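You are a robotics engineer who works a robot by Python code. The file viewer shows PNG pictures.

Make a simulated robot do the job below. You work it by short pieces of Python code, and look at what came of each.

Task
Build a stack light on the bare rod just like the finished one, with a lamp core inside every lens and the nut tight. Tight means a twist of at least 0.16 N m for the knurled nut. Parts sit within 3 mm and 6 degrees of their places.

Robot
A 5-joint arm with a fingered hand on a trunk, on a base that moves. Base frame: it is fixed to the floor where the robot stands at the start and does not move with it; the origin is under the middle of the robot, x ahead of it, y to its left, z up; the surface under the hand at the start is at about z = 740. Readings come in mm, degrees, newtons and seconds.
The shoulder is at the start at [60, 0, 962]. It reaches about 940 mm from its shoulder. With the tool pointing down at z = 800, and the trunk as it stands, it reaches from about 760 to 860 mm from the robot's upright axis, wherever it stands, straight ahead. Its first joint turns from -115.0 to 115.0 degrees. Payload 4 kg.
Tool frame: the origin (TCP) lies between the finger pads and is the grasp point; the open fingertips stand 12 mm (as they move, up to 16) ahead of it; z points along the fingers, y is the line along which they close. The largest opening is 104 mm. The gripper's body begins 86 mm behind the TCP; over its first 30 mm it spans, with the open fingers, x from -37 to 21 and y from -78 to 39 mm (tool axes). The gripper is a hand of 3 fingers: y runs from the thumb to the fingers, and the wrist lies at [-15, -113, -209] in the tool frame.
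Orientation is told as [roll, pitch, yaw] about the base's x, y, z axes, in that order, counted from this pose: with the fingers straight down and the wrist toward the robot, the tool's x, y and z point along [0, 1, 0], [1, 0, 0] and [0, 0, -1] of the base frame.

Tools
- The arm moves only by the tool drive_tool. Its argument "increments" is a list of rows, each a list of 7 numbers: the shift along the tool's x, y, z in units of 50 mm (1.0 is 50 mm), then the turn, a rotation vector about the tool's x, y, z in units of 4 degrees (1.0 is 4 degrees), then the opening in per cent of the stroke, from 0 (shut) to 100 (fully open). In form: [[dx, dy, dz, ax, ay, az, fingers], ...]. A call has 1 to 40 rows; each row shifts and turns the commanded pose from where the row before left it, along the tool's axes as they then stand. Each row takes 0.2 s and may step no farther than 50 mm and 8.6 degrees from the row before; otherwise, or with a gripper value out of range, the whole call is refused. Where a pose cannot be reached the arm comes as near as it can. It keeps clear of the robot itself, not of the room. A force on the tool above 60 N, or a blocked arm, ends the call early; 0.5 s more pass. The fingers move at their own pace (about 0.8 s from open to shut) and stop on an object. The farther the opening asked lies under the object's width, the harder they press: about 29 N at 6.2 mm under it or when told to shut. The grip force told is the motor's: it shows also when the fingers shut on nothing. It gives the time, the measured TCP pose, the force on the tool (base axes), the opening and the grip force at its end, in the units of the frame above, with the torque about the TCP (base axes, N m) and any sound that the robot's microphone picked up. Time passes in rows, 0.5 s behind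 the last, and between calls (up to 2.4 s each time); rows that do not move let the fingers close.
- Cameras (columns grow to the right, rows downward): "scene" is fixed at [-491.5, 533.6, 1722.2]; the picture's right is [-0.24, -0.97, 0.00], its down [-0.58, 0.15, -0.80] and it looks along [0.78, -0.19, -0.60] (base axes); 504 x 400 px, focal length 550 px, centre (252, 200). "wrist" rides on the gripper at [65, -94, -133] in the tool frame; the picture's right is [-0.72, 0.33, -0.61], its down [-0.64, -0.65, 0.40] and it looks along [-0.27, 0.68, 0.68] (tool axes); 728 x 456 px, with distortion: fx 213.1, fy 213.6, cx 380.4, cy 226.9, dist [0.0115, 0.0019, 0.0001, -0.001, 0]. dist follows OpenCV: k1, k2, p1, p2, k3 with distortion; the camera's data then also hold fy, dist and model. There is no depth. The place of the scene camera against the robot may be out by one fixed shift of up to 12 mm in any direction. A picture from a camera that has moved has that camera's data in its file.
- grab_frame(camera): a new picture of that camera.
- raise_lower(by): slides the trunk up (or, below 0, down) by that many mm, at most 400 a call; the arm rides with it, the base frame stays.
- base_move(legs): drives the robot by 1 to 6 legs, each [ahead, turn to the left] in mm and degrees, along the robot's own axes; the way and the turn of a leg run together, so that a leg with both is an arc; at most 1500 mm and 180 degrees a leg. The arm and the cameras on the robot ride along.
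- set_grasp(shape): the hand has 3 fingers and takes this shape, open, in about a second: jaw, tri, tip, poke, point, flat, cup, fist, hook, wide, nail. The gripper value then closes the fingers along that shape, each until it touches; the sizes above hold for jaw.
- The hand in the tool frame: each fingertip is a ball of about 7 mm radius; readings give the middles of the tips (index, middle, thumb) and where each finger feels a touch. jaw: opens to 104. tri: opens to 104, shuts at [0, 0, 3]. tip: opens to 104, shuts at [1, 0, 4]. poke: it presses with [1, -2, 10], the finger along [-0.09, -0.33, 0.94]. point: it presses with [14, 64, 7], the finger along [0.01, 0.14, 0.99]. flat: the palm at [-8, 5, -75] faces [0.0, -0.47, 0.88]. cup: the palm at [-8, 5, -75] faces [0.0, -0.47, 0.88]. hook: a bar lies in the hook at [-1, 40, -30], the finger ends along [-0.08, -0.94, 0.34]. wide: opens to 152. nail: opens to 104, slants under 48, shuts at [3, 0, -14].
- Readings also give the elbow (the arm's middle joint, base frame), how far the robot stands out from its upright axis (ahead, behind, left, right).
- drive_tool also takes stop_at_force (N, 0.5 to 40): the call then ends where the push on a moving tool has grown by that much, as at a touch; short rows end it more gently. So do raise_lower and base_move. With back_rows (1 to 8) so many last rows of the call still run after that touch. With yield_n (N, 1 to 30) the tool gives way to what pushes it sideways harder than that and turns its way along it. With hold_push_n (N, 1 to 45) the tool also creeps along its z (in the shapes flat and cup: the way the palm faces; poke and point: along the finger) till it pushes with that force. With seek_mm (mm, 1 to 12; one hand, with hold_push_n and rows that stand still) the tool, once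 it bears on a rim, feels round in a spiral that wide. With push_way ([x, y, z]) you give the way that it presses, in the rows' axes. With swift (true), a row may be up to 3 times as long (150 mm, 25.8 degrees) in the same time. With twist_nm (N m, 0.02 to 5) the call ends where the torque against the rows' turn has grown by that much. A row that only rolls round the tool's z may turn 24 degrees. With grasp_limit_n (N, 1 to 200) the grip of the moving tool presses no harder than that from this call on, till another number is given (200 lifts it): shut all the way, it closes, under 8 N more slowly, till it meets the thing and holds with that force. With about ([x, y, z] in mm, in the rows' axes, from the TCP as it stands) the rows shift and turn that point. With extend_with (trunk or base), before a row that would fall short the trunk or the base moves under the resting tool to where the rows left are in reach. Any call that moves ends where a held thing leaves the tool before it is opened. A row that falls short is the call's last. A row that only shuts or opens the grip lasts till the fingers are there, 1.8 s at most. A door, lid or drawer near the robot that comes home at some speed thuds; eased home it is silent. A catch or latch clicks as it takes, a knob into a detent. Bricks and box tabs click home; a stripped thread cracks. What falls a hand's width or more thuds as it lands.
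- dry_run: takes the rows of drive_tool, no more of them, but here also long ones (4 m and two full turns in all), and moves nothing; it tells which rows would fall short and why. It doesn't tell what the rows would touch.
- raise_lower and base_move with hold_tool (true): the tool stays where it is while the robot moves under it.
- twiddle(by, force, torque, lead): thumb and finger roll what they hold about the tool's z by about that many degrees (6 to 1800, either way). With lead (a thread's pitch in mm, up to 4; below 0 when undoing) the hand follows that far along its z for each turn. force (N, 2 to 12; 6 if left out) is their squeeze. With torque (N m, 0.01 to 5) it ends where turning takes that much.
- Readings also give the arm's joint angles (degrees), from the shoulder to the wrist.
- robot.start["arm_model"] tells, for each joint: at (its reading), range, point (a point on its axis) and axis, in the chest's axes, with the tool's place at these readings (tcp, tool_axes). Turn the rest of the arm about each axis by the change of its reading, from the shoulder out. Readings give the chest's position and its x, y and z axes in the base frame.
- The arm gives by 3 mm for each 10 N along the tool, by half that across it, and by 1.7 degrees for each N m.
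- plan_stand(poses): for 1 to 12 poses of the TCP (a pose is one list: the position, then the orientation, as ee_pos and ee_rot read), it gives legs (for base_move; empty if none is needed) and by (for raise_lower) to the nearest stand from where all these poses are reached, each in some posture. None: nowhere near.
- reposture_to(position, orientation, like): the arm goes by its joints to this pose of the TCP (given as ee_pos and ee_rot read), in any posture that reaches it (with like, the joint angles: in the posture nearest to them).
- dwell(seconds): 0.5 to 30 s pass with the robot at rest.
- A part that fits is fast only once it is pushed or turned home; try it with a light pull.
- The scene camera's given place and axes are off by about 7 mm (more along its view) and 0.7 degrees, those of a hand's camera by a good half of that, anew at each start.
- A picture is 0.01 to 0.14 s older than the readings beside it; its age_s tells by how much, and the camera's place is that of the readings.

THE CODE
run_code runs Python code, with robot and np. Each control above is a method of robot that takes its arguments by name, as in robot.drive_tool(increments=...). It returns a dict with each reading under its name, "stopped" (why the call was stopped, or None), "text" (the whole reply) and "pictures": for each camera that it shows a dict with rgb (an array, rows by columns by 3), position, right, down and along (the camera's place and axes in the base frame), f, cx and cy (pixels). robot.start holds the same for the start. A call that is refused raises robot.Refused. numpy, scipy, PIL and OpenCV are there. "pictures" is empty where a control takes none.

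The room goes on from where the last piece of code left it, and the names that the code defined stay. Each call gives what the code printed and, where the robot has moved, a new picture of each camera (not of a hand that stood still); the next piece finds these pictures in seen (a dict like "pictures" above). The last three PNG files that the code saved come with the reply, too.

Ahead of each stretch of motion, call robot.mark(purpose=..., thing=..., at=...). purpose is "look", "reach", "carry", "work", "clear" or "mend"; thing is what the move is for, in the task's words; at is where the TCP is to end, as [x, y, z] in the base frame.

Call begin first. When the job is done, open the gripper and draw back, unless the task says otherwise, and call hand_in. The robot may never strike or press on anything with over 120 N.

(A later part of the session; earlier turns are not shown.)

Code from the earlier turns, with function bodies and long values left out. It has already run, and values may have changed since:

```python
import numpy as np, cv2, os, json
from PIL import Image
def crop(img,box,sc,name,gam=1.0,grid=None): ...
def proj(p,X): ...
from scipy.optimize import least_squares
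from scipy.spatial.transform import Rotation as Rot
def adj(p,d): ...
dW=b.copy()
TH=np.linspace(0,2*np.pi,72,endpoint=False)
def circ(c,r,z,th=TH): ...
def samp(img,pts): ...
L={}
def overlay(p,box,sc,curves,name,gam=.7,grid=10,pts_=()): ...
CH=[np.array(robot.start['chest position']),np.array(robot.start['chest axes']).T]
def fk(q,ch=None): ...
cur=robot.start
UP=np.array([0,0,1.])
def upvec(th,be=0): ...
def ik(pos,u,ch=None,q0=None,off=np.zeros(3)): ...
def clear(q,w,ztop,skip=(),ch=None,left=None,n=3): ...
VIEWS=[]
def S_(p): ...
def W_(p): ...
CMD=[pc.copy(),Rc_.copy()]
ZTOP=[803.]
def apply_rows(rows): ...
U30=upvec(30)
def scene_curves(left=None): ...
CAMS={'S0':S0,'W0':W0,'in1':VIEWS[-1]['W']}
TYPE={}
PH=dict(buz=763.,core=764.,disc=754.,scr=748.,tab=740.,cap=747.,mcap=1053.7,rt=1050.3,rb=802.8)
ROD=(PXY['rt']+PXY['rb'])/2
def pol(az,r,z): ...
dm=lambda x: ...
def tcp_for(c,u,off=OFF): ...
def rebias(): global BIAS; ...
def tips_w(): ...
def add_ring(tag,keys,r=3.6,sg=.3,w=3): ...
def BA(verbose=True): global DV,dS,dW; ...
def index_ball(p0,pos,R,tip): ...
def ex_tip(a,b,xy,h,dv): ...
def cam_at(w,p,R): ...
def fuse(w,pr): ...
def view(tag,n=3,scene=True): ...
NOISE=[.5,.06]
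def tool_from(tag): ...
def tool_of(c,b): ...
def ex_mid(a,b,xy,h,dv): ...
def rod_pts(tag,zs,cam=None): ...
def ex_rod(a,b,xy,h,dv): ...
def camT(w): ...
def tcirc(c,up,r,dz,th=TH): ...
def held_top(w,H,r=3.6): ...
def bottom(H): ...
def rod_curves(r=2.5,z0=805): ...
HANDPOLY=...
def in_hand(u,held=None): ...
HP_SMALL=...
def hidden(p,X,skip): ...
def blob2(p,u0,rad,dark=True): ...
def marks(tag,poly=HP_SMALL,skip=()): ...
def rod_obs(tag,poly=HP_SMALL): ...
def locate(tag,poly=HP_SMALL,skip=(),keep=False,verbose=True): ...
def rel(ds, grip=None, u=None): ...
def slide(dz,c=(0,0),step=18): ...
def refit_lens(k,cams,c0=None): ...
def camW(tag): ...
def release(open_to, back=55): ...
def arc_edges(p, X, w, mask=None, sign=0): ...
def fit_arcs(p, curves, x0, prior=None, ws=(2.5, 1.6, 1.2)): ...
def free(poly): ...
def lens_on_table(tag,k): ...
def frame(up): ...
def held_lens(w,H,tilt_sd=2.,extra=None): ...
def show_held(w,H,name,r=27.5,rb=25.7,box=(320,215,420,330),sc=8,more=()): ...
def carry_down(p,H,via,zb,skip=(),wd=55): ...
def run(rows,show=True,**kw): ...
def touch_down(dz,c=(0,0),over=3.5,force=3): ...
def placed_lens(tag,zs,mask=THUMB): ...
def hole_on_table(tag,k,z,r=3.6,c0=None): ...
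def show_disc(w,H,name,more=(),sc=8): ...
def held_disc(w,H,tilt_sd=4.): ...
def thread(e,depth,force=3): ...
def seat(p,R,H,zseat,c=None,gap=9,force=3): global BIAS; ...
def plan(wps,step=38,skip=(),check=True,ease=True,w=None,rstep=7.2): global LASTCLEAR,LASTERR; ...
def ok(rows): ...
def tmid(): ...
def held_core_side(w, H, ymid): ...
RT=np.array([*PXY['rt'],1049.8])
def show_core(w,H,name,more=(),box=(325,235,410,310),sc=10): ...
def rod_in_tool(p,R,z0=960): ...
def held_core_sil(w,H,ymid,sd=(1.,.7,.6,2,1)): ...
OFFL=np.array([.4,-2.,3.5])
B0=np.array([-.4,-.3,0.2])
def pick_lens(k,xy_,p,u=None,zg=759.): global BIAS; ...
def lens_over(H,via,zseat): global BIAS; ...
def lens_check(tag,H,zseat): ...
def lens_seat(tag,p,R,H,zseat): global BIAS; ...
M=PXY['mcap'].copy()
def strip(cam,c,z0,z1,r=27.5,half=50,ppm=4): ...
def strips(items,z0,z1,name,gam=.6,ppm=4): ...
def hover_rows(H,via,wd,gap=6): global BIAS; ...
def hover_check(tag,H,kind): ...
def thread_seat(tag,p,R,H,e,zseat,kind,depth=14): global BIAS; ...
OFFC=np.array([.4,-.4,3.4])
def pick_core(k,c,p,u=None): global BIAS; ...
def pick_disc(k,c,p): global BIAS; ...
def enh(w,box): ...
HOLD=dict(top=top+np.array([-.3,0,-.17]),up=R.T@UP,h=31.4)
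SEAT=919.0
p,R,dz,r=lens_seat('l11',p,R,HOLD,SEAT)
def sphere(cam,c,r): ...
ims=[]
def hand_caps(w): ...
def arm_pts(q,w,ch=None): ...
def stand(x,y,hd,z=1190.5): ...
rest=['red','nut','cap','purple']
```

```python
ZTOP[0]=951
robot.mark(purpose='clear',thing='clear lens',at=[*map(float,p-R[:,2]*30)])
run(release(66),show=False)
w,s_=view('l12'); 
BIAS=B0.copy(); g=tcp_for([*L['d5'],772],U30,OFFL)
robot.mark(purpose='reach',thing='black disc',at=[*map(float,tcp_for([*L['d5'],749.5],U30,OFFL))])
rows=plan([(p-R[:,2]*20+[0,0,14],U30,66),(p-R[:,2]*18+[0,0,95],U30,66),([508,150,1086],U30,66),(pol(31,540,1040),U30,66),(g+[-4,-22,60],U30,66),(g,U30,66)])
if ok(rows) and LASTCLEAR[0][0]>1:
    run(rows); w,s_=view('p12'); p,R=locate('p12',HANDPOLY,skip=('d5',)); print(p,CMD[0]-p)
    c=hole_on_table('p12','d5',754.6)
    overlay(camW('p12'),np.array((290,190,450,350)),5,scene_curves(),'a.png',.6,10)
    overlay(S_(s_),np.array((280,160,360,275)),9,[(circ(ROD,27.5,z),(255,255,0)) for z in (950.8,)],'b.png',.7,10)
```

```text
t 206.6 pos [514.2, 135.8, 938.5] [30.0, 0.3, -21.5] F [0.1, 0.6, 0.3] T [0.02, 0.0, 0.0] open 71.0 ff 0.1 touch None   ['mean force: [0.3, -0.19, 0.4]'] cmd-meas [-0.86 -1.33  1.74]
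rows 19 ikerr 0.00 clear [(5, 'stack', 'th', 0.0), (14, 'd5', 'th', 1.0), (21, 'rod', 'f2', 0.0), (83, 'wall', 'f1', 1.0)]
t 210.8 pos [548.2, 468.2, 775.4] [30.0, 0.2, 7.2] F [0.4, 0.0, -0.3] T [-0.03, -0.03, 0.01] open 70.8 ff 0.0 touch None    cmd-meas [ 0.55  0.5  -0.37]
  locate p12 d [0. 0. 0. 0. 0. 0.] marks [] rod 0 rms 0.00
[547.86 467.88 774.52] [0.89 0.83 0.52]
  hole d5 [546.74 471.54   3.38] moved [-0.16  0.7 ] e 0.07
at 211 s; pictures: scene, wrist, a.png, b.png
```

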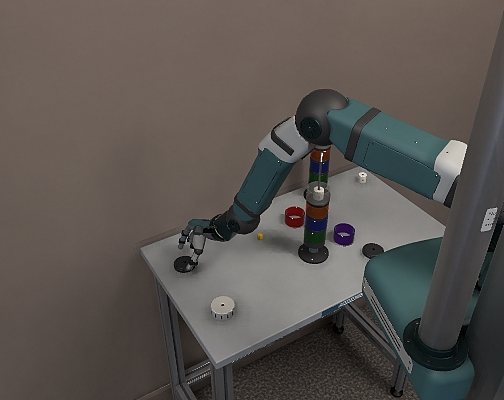

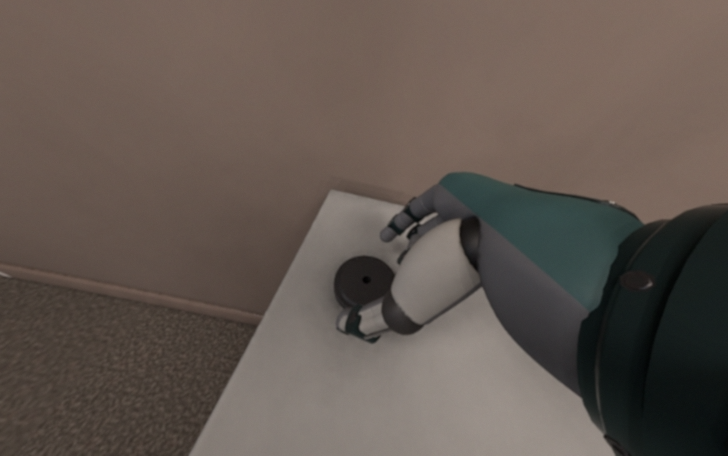

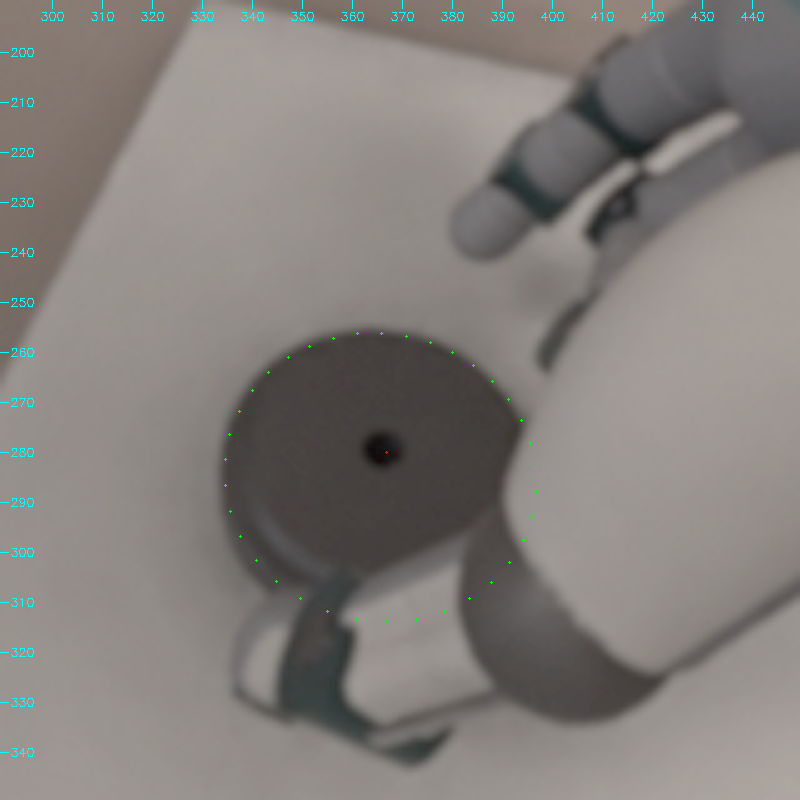

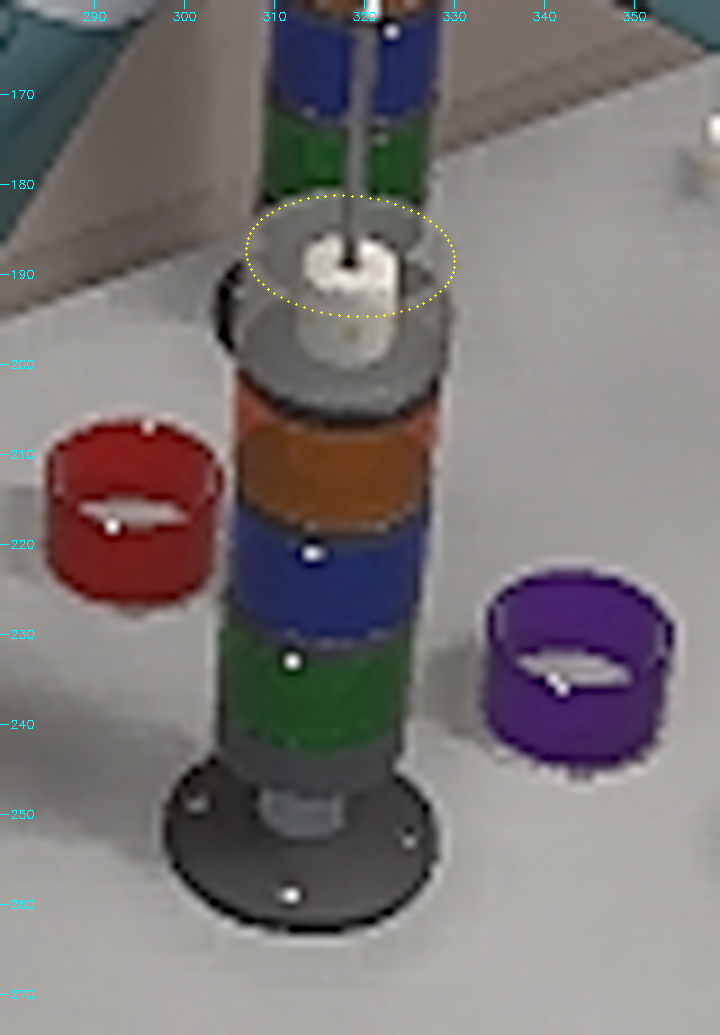

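```python
PATCH={'cap':np.array([*L['cap'],748.]),'mcap':np.array([*M,1052.]),'c1':np.array([638.5,577.,740.]),'c4':np.array([468.5,-276.,740.]),'purple':np.array([*(L['purple']+[0,-16]),757.])}
def patch_obs(tag,refs,poly):
    out=[]; c=W_(CAMS[tag]); g1=CAMS[tag]['f32'].astype(np.float32)
    for k,X in PATCH.items():
        us=[]
        for ref in refs:
            cr=camW(ref); ur=proj(cr,X)[0]; u0=proj(c,X)[0]
            if not(12<u0[0]<716 and 12<u0[1]<444) or in_hand(u0,poly): continue
            h=8; a=np.arange(-h,h+1); XX,YY=np.meshgrid(a,a); gr=cr['f32'].astype(np.float32)
            T=samp(gr,np.stack([XX+ur[0],YY+ur[1]],-1)); T=(T-T.mean((0,1)))/T.std()
            def f(d):
                I=samp(g1,np.stack([XX+u0[0]+d[0],YY+u0[1]+d[1]],-1)); return ((I-I.mean((0,1)))/I.std()-T).ravel()
            o=least_squares(f,[0.01,0.01],diff_step=None,x_scale=1,jac=lambda d:np.c_[(f(d+[.1,0])-f(d-[.1,0]))/.2,(f(d+[0,.1])-f(d-[0,.1]))/.2])
            if np.sqrt((o.fun**2).mean())<.4 and np.abs(o.x).max()<3: us.append(u0+o.x)
        if us: out.append((k,X,np.mean(us,0)))
    return out
def locate(tag,poly=HP_SMALL,skip=(),keep=False,verbose=True,refs=(),noise=None):
    ob=marks(tag,poly,skip); ro=rod_obs(tag,poly); po=patch_obs(tag,refs,poly) if refs else []
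    nz=noise or NOISE
    def r(d):
        p=adj(CAMS[tag],dW+d); out=[d[:3]/nz[0],d[3:]/nz[1]]
        if ob: out.append(((proj(p,[[*PXY[o[1]],PH[TYPE[o[1]]]] for o in ob])-[o[2] for o in ob])/np.array([o[3] for o in ob])[:,None]).ravel())
        if ro: out.append(np.array([(proj(p,[*ROD,z])[0]-u)@n/(.2*len(ro)**.5) for _,z,u,n in ro]))
        if po: out.append(((proj(p,[o[1] for o in po])-[o[2] for o in po])/.2).ravel())
        return np.concatenate(out)
    o=least_squares(r,np.zeros(6),loss='soft_l1',f_scale=1.5); DV[tag]=o.x
    if verbose: print('  locate',tag,'d',o.x,'marks',[x[1] for x in ob],[x[0] for x in po],'rod',len(ro),'rms %.2f'%np.sqrt((o.fun[6:]**2).mean() if len(o.fun)>6 else 0))
    return tool_from(tag)
HREF=['d3a','d6a','c9a','d9a']
print(tool_from('c10a')[0]); print(locate('c10a',HP_SMALL,refs=HREF)[0])
def hover_check(tag,H,kind):
    w,s_=view(tag); p,R=locate(tag,HANDPOLY if kind=='disc' else HP_SMALL,refs=HREF)
    t_,r_,e_=held_top(w,H); print('  hole shift in hand',t_-H['top'],'r %.2f'%r_,'touch mid',tmid())
    H=dict(H,top=t_); e=p+R@bottom(H)-RT; print('  bottom-tip',e,'cmd-true',CMD[0]-p)
    (show_disc if kind=='disc' else show_core)(w,H,'a.png',rod_in_tool(p,R)); crop(s_['rgb'],(300,125,350,175),14,'b.png',.8,10)
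    return p,R,H,e
w,p,R,HOLD=pick_disc('d5',c,p)
robot.mark(purpose='carry',thing='black disc',at=[*map(float,tcp_for([*ROD,947.4],HOLD['up'],bottom(HOLD)))])
rows=hover_rows(HOLD,lambda g:[(p+[-1,-2,25],HOLD['up'],None),(pol(38,590,960),None,None),(g+[6,62,24],None,None),(g+[0,5,18],None,None)],55)
if cur['finger_force']>8 and cur['opening']>40 and ok(rows) and LASTCLEAR[0][0]>5:
    run(rows); p,R,HOLD,e=hover_check('d12a',HOLD,'disc')
```

```text
[ 514.99  133.55 1073.58]
  locate c10a d [-0.52 -0.14 -0.04 -0.02  0.05  0.  ] marks ['d3', 'd5', 's1', 's2'] ['cap', 'mcap', 'c1', 'purple'] rod 0 rms 0.51
[ 515.01  133.65 1073.62]
t 213.2 pos [550.3, 471.1, 753.1] [30.0, 0.2, 7.1] F [0.0, 0.3, 1.5] T [0.02, 0.0, 0.03] open 53.7 ff 10.3 touch [[-1.7, 29.4, 3.6], None, [-1.4, -28.9, 4.9]] | STOP: stopped in row 9: the force on the tool changed by as much as was aske  cmd-meas [-0.65 -0.8   0.1 ]
t 213.9 pos [548.7, 469.3, 752.3] [30.0, 0.2, 7.1] F [-0.4, -1.0, 0.2] T [0.01, 0.04, 0.01] open 49.7 ff 14.0 touch [[-1.5, 28.4, 2.5], None, [-0.1, -27.2, 3.4]]   ['mean force: [0.0, 0.28, 0.56]'] cmd-meas [0.95 1.   0.9 ]
  locate g_d5 d [0. 0. 0. 0. 0. 0.] marks [] [] rod 0 rms 0.00
  hole d5 [548.95 469.47   3.48] moved [ 2.05 -1.36] e 0.05
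  in hand [ 1.03  0.4  -1.97] [548.54 469.52 752.38]
rows 16 ikerr 0.00 clear [(31, 'rod', 'f1', 1.0), (89, 'wall', 'f1', 0.0), (104, 'buz', 'cuff', 0.0), (116, 'stack', 'f1', 1.0)]
t 218.2 pos [514.1, 135.5, 1067.7] [30.2, 0.3, -21.3] F [-0.1, -0.5, 0.1] T [-0.03, -0.02, 0.02] open 48.5 ff 14.4 touch [[-0.9, 27.7, 2.8], None, [-2.0, -26.7, 2.1]]    cmd-meas [-0.47  2.22  0.48]
  locate d12a d [-0.1  -0.06  0.05 -0.01 -0.02 -0.04] marks ['d3', 's1'] ['cap', 'mcap', 'c1'] rod 0 rms 0.34
  hole shift in hand [-1.13 -0.07 -0.66] r 3.50 touch mid [-1.45  0.5   2.45]
  bottom-tip [-0.71 -3.27  5.08] cmd-true [-0.24  1.7   0.91]
at 218 s; pictures: scene, wrist, a.png, b.png
```

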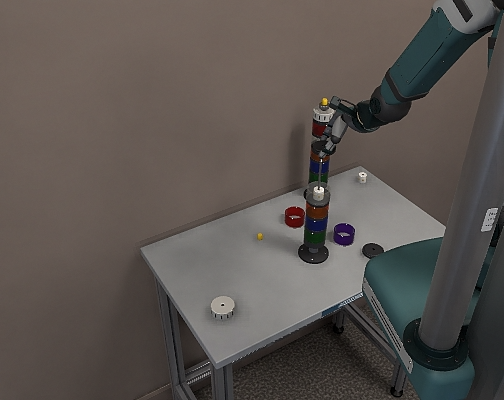

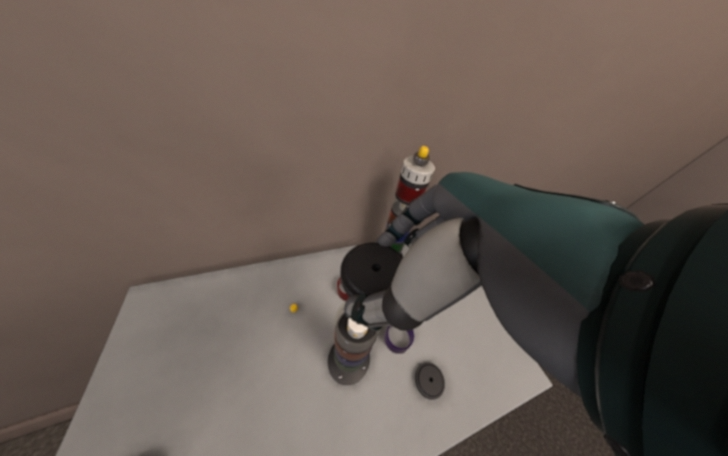

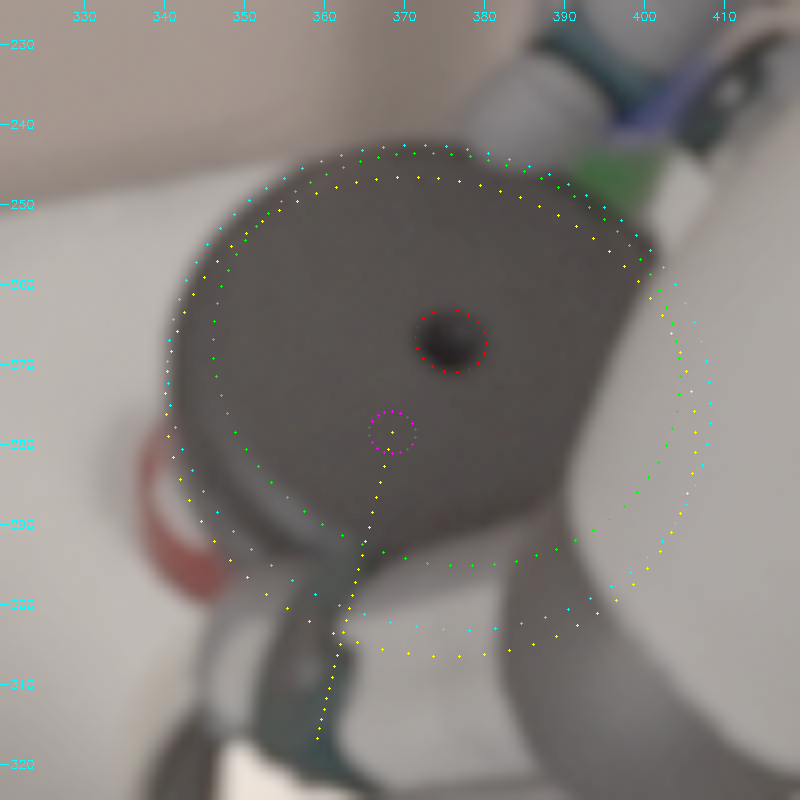

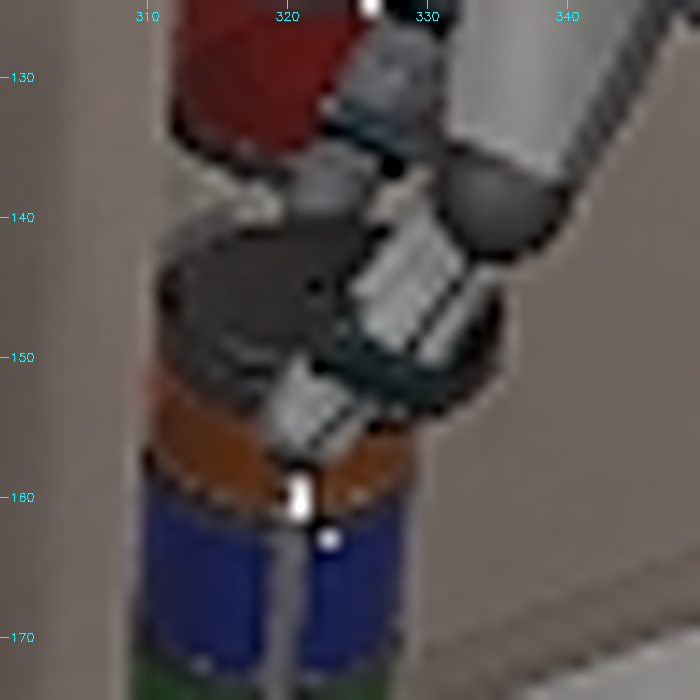

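```python
e[1]+=.2
p,R,dz=thread_seat('d12',p,R,HOLD,e,947.4,'disc')
```

```text
t 219.9 pos [513.3, 138.4, 1045.7] [30.3, 0.3, -21.3] F [0.7, 0.3, -1.1] T [-0.03, 0.0, -0.02] open 48.5 ff 14.5 touch [[-0.4, 29.4, 2.8], None, [-0.7, -27.1, 2.0]]    cmd-meas [0.91 1.29 0.98]
  locate d12b d [-0.03  0.14  0.02  0.01 -0.   -0.01] marks ['d3', 's1'] [] rod 0 rms 0.55
  after threading [ -1.28  -1.12 -16.3 ]
  slid [514.9, 139.7, 969.3] [-0.5, 0.0, -0.4]
t 223.3 pos [513.9, 140.1, 961.2] [30.4, 0.3, -21.3] F [0.8, 0.2, 1.2] T [0.0, 0.0, 0.03] open 48.3 ff 14.4 touch [[-0.9, 28.1, 2.6], None, [-1.3, -27.9, 1.5]] | STOP: stopped in row 7: the force on the tool changed by as much as was aske  cmd-meas [ 0.52 -0.27 -1.13]
  locate d12c d [ 0.   -0.08  0.05 -0.01  0.    0.  ] marks ['d3'] [] rod 0 rms 0.08
  seated at [0.26 0.86 0.82]
at 223 s; pictures: scene, wrist, a.png, b.png, c.png
```

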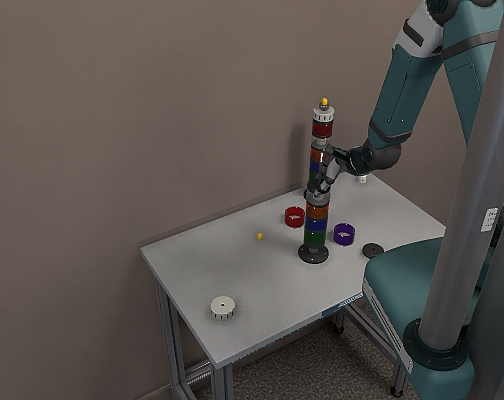

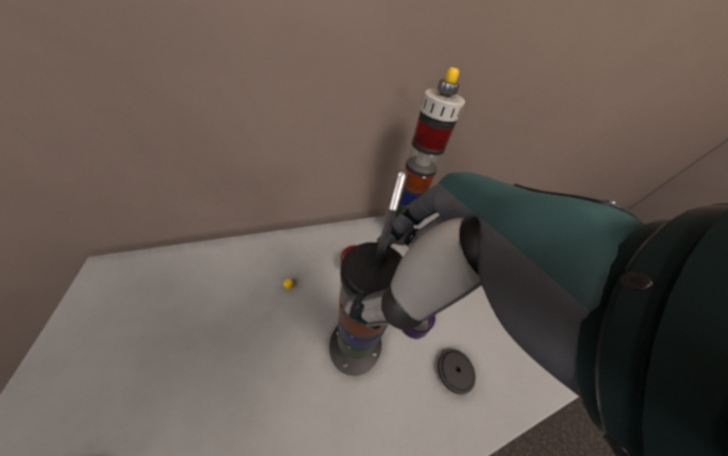

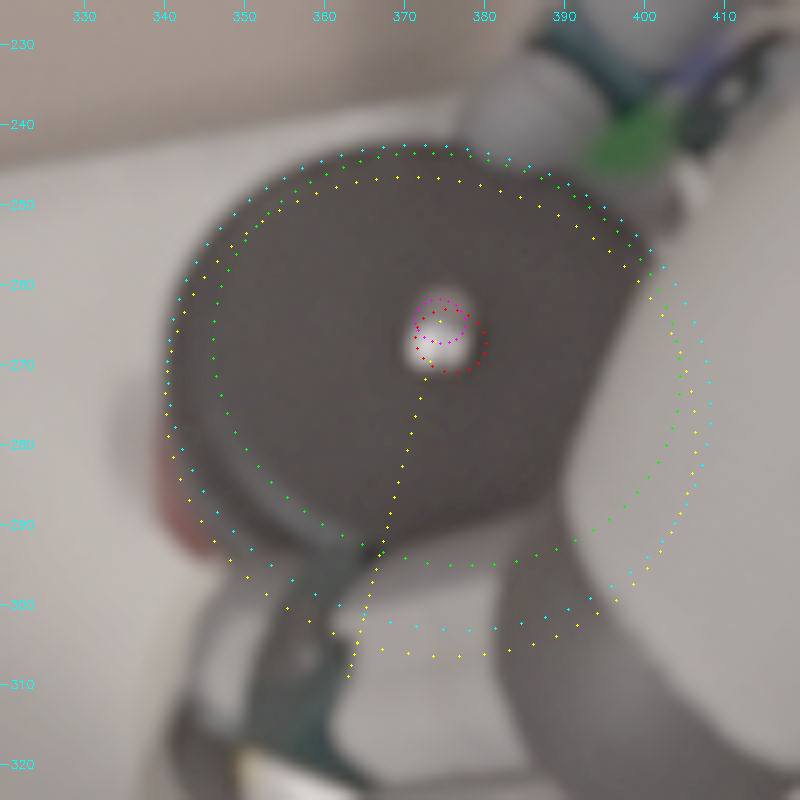

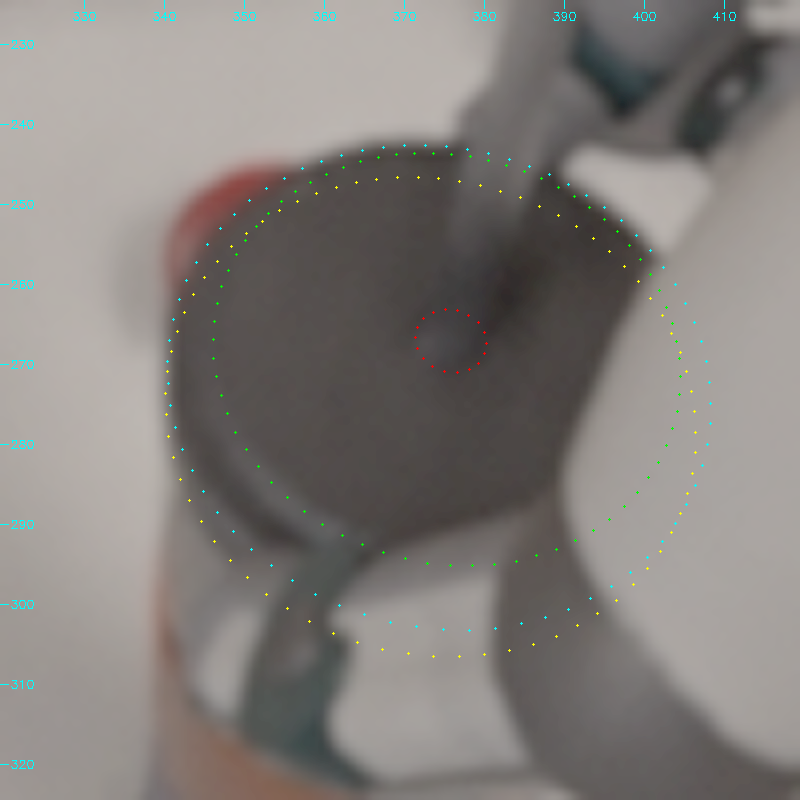

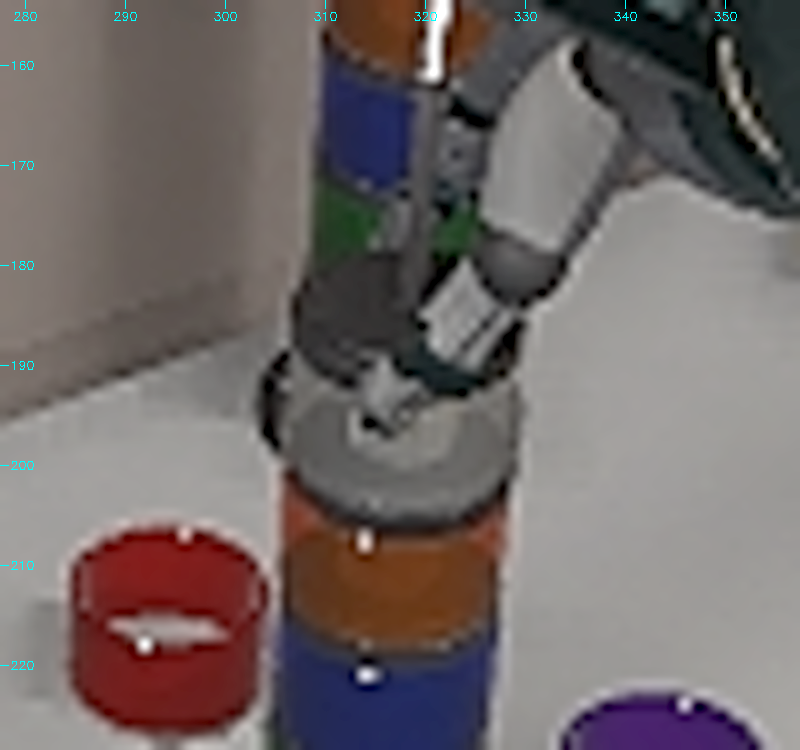

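```python
ZTOP[0]=963
robot.mark(purpose='clear',thing='black disc',at=[*map(float,p-R[:,2]*30)])
run(release(66),show=False)
BIAS=B0.copy(); g=tcp_for([*L['coreE'],780],U30,OFFC)
robot.mark(purpose='reach',thing='lamp core',at=[*map(float,tcp_for([*L['coreE'],755],U30,OFFC))])
rows=plan([(p-R[:,2]*30,U30,66),(pol(6,490,975),U30,55),(pol(-6,620,890),U30,37),(g+[-14,0,22],U30,37),(g,U30,37)])
if ok(rows) and LASTCLEAR[0][0]>1:
    run(rows); w,s_=view('p13'); p,R=locate('p13',HP_SMALL,skip=('coreE',)); print(p,CMD[0]-p)
    c=hole_on_table('p13','coreE',764.8)
    overlay(camW('p13'),np.array((290,190,450,350)),5,scene_curves(),'a.png',.7,20)
    overlay(S_(s_),np.array((280,160,360,275)),9,[(circ(ROD,27.5,z),(255,255,0)) for z in (951.2,959.2)],'b.png',.7,10)
```

```text
t 224.6 pos [512.7, 140.9, 960.8] [30.4, 0.5, -21.2] F [-0.8, 0.1, 0.9] T [0.01, 0.0, 0.01] open 69.3 ff 0.0 touch None   ['mean force: [0.22, 0.15, 0.18]'] cmd-meas [ 1.72 -1.07 -0.73]
rows 15 ikerr 0.00 clear [(6, 'stack', 'f1', 0.0), (13, 'coreE', 'f1', 1.0), (16, 'rod', 'f2', 0.0), (59, 'model', 'cam', 1.0)]
t 228.2 pos [790.2, -114.3, 781.5] [30.1, 0.2, -45.4] F [0.2, 1.1, -0.5] T [0.02, -0.01, -0.01] open 38.7 ff 0.0 touch None    cmd-meas [ 1.42 -0.6   1.44]
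  locate p13 d [0. 0. 0. 0. 0. 0.] marks [] [] rod 0 rms 0.00
[ 790.18 -113.81  781.16] [ 1.45 -1.09  1.79]
  hole coreE [ 793.93 -112.14    3.12] moved [0.73 0.74] e 0.20
at 228 s; pictures: scene, wrist, a.png, b.png
```

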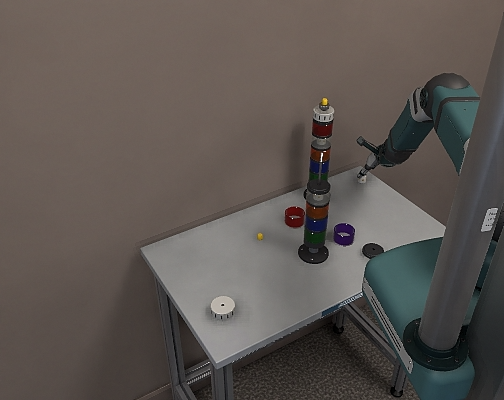

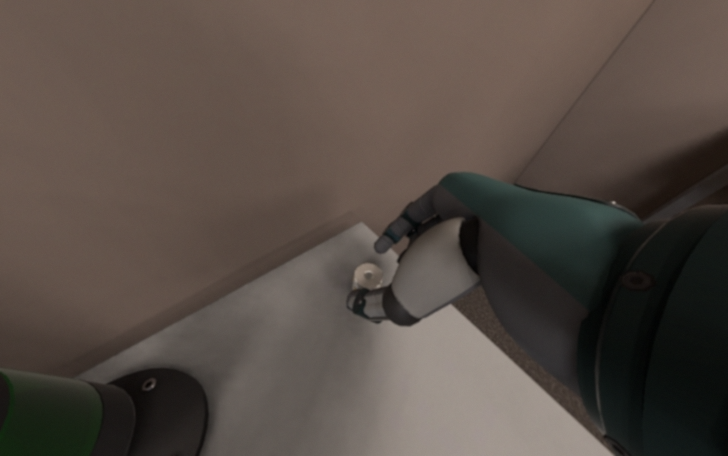

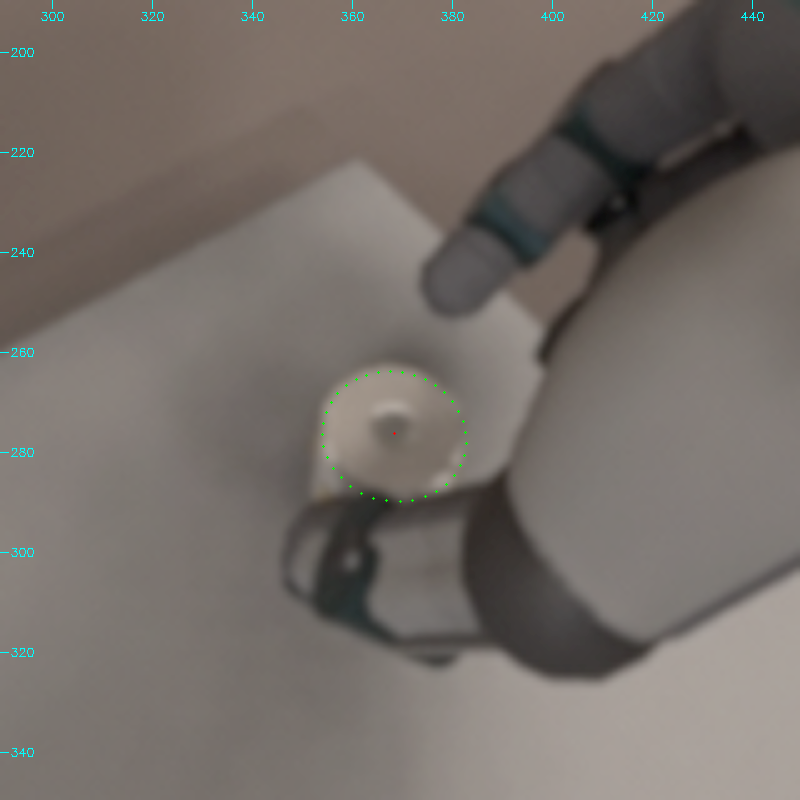

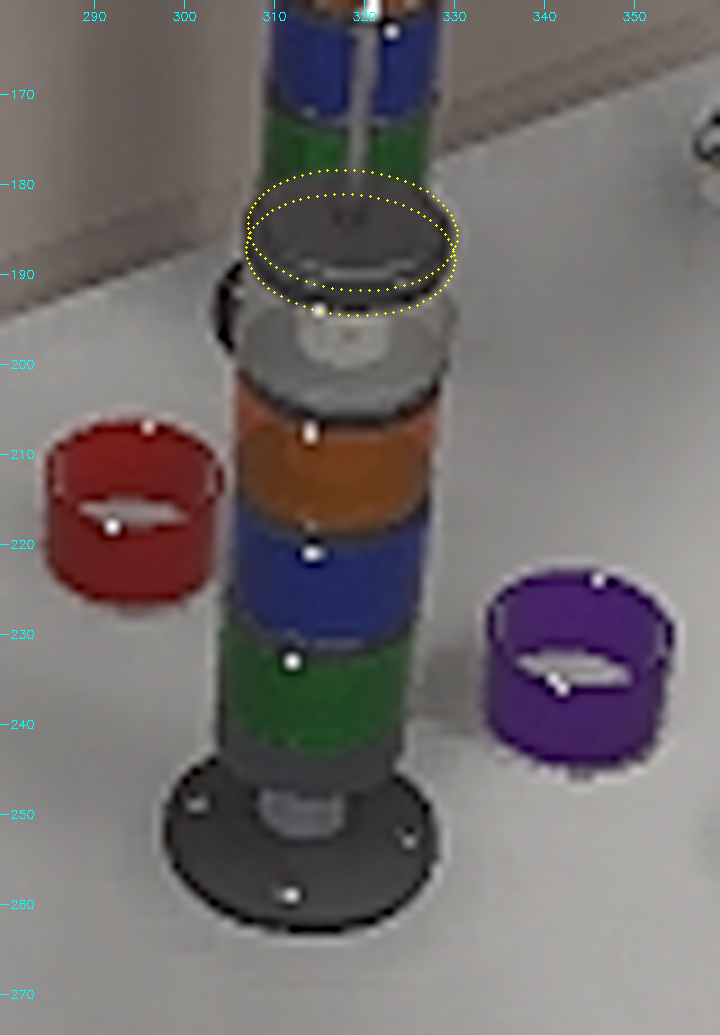

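```python
w,p,R,HOLD=pick_core('coreE',c,p)
robot.mark(purpose='carry',thing='lamp core',at=[*map(float,tcp_for([*ROD,962.4],HOLD['up'],bottom(HOLD)))])
rows=hover_rows(HOLD,lambda g:[(p+[-5,-1,30],HOLD['up'],None),(pol(-6,620,950),None,None),(g+[28,-58,26],None,None),(g+[1,-5,18],None,None)],25)
if cur['finger_force']>8 and cur['opening']>15 and ok(rows) and LASTCLEAR[0][0]>5:
    run(rows); p,R,HOLD,e=hover_check('c13a',HOLD,'core')
```

```text
rows 5 ikerr 0.00 clear [(58, 'model', 'cam', 0.4), (66, 'wall', 'f1', 1.0), (96, 'mfl', 'th', 0.8)]
t 231.1 pos [792.1, -114.0, 757.5] [30.1, 0.2, -45.4] F [0.0, 0.5, 0.1] T [-0.03, 0.01, 0.0] open 21.9 ff 12.1 touch [[0.4, 13.5, 2.5], None, [1.2, -10.0, 2.6]]    cmd-meas [ 1.18 -0.56  1.24]
  locate g_coreE d [0. 0. 0. 0. 0. 0.] marks [] [] rod 0 rms 0.00
  hole coreE [ 794.62 -113.79    3.51] moved [ 1.42 -0.91] e 0.17
  in hand [ 5.16  1.31 -4.93] touch mid [0.8  1.75 2.55] [ 792.27 -114.24  757.84]
rows 17 ikerr 0.00 clear [(25, 'rod', 'f1', 1.0), (58, 'model', 'cam', 0.0), (69, 'wall', 'f1', 0.0), (102, 'mfl', 'th', 0.0)]
t 235.6 pos [513.5, 136.7, 1073.3] [30.2, 0.2, -21.3] F [-1.4, 0.0, 0.1] T [-0.03, -0.02, 0.01] open 21.9 ff 12.2 touch [[0.2, 13.3, 3.0], None, [1.1, -10.2, 2.6]]    cmd-meas [-1.49 -0.58  0.04]
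  locate c13a d [ 0.12 -0.28 -0.25 -0.02 -0.04 -0.02] marks ['d3', 's1', 's2'] ['cap', 'mcap', 'c1', 'purple'] rod 0 rms 0.34
  hole shift in hand [-0.24  0.43 -0.14] r 3.51 touch mid [0.65 1.55 2.8 ]
  bottom-tip [ 1.24 -0.67  6.21] cmd-true [-1.33 -0.13 -0.21]
at 236 s; pictures: scene, wrist, a.png, b.png
```

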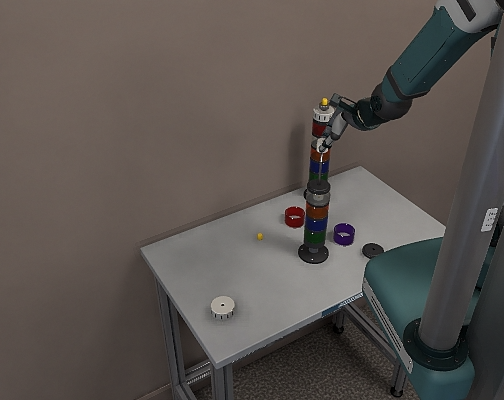

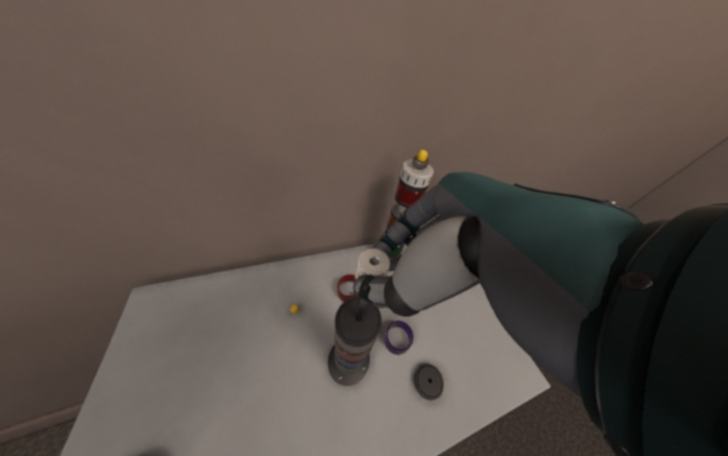

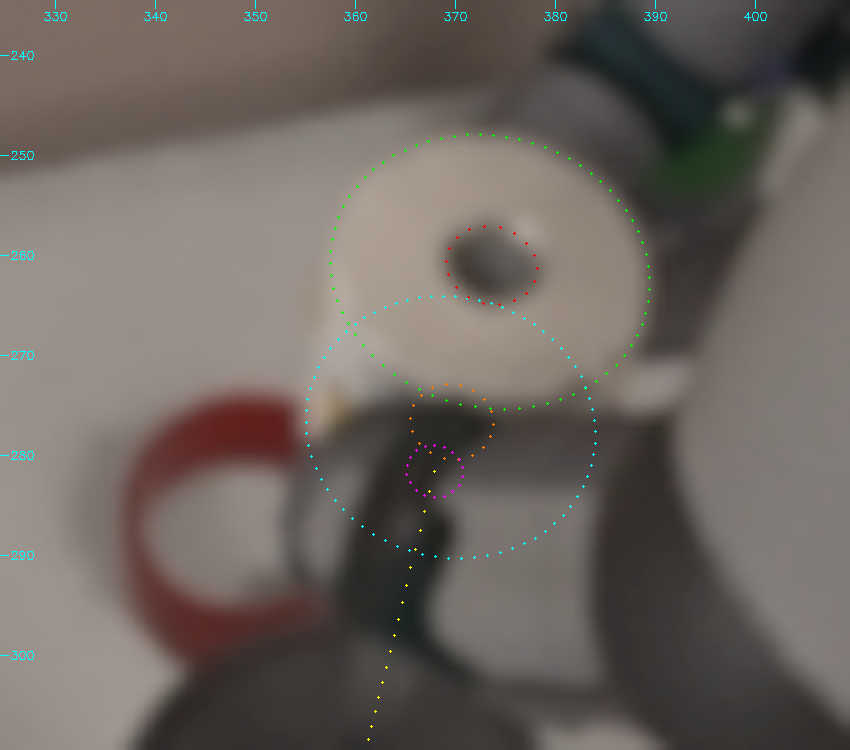

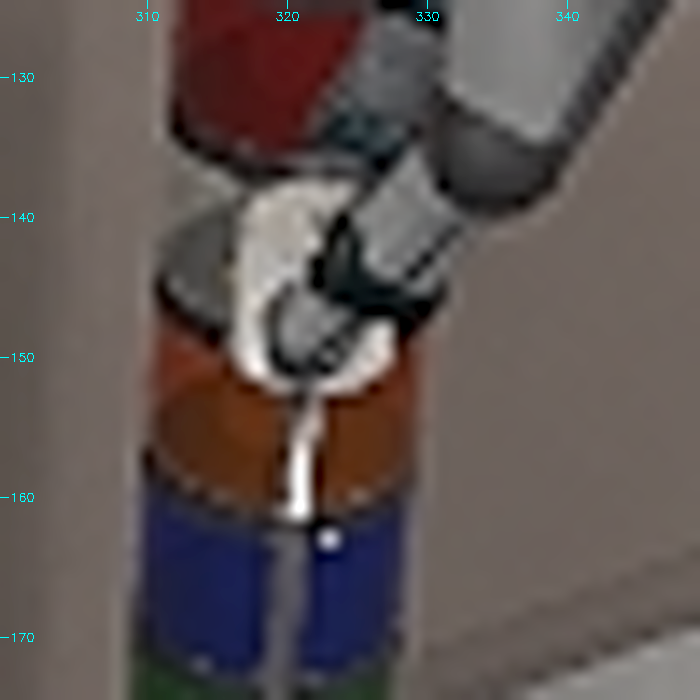

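```python
p,R,dz=thread_seat('c13',p,R,HOLD,e,962.4,'core',16)
```

```text
t 237.4 pos [511.2, 138.3, 1050.3] [30.4, 0.0, -21.2] F [2.8, -0.4, -0.3] T [-0.02, -0.06, -0.01] open 21.2 ff 11.9 touch [[0.1, 13.9, 3.8], None, [1.2, -9.2, 2.9]]    cmd-meas [-0.02 -1.7  -0.96]
  locate c13b d [ 0.29  0.4  -0.22  0.06 -0.03  0.01] marks ['d3', 's1', 's2'] [] rod 0 rms 0.38
  after threading [ -1.06   0.47 -17.51]
  slid [510.6, 137.3, 986.1] [0.5, -0.5, 0.1]
t 240.6 pos [512.2, 135.1, 978.9] [30.2, 0.3, -21.3] F [1.9, -0.4, 0.6] T [0.01, 0.01, -0.02] open 21.6 ff 12.2 touch [[0.2, 13.1, 3.4], None, [0.6, -11.2, 3.0]] | STOP: stopped in row 6: the force on the tool changed by as much as was aske  cmd-meas [-0.84  1.98  1.13]
  locate c13c d [-0.13 -0.16  0.07 -0.02  0.01 -0.01] marks ['d3', 's1', 's2'] [] rod 0 rms 0.30
  seated at [ 0.49 -0.92 -0.74]
at 241 s; pictures: scene, wrist, a.png, b.png, c.png
```

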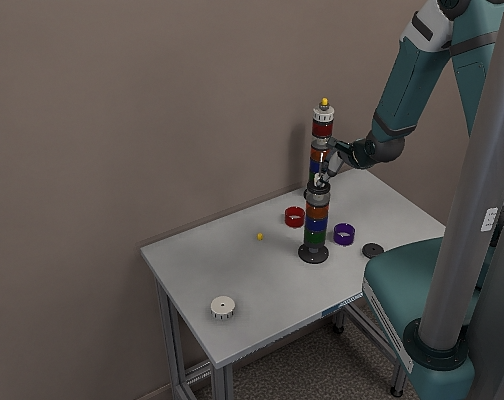

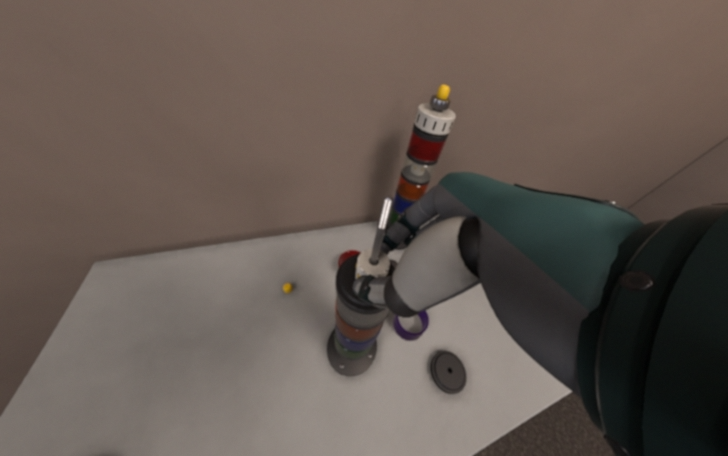

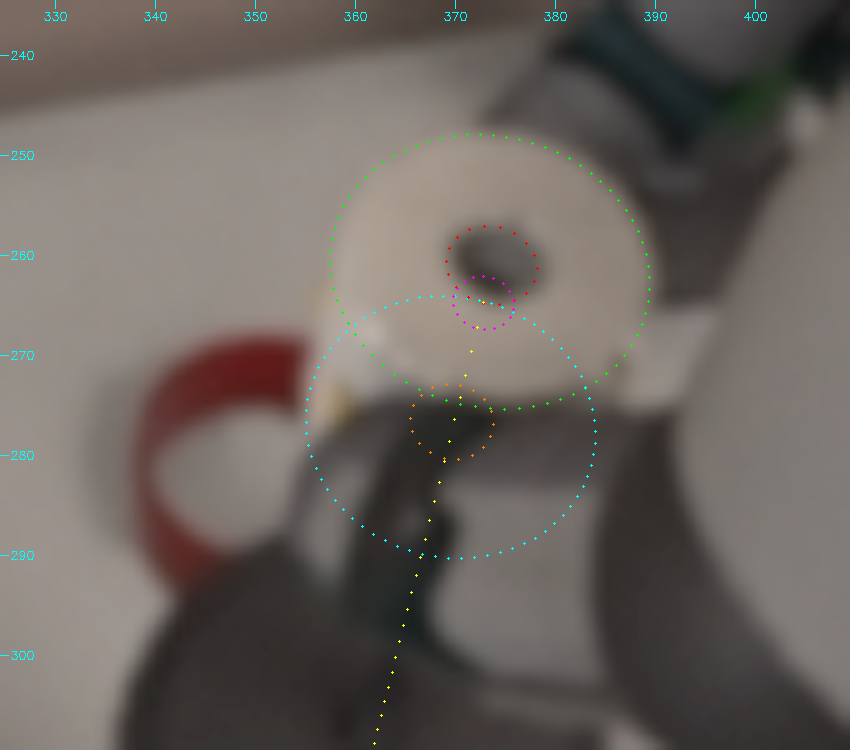

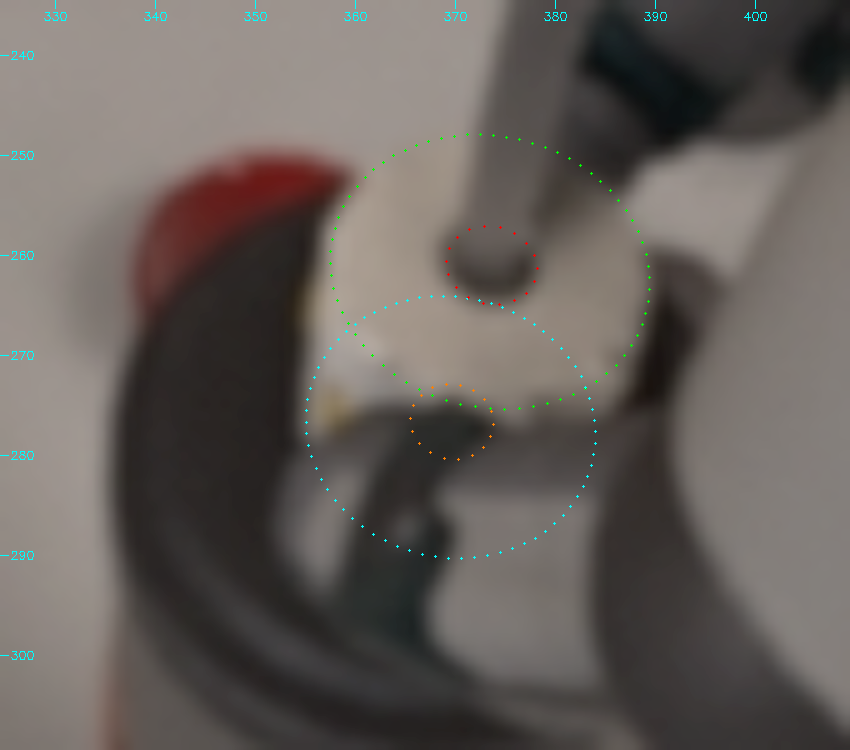

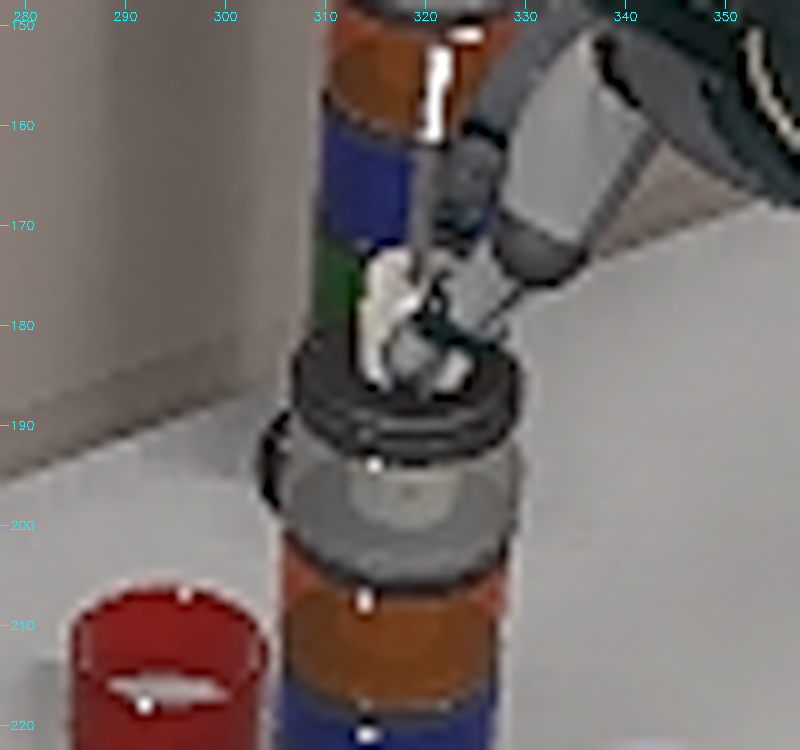

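```python
from PIL import Image
s_=robot.grab_frame(camera='scene')['pictures']['scene']; w_=robot.grab_frame(camera='wrist')['pictures']['wrist']
Image.fromarray(s_['rgb']).resize((1260,1000),Image.LANCZOS).save('a.png')
Image.fromarray(w_['rgb']).resize((1456,912),Image.LANCZOS).save('b.png')
```

```text
at 241 s; pictures: a.png, b.png
```

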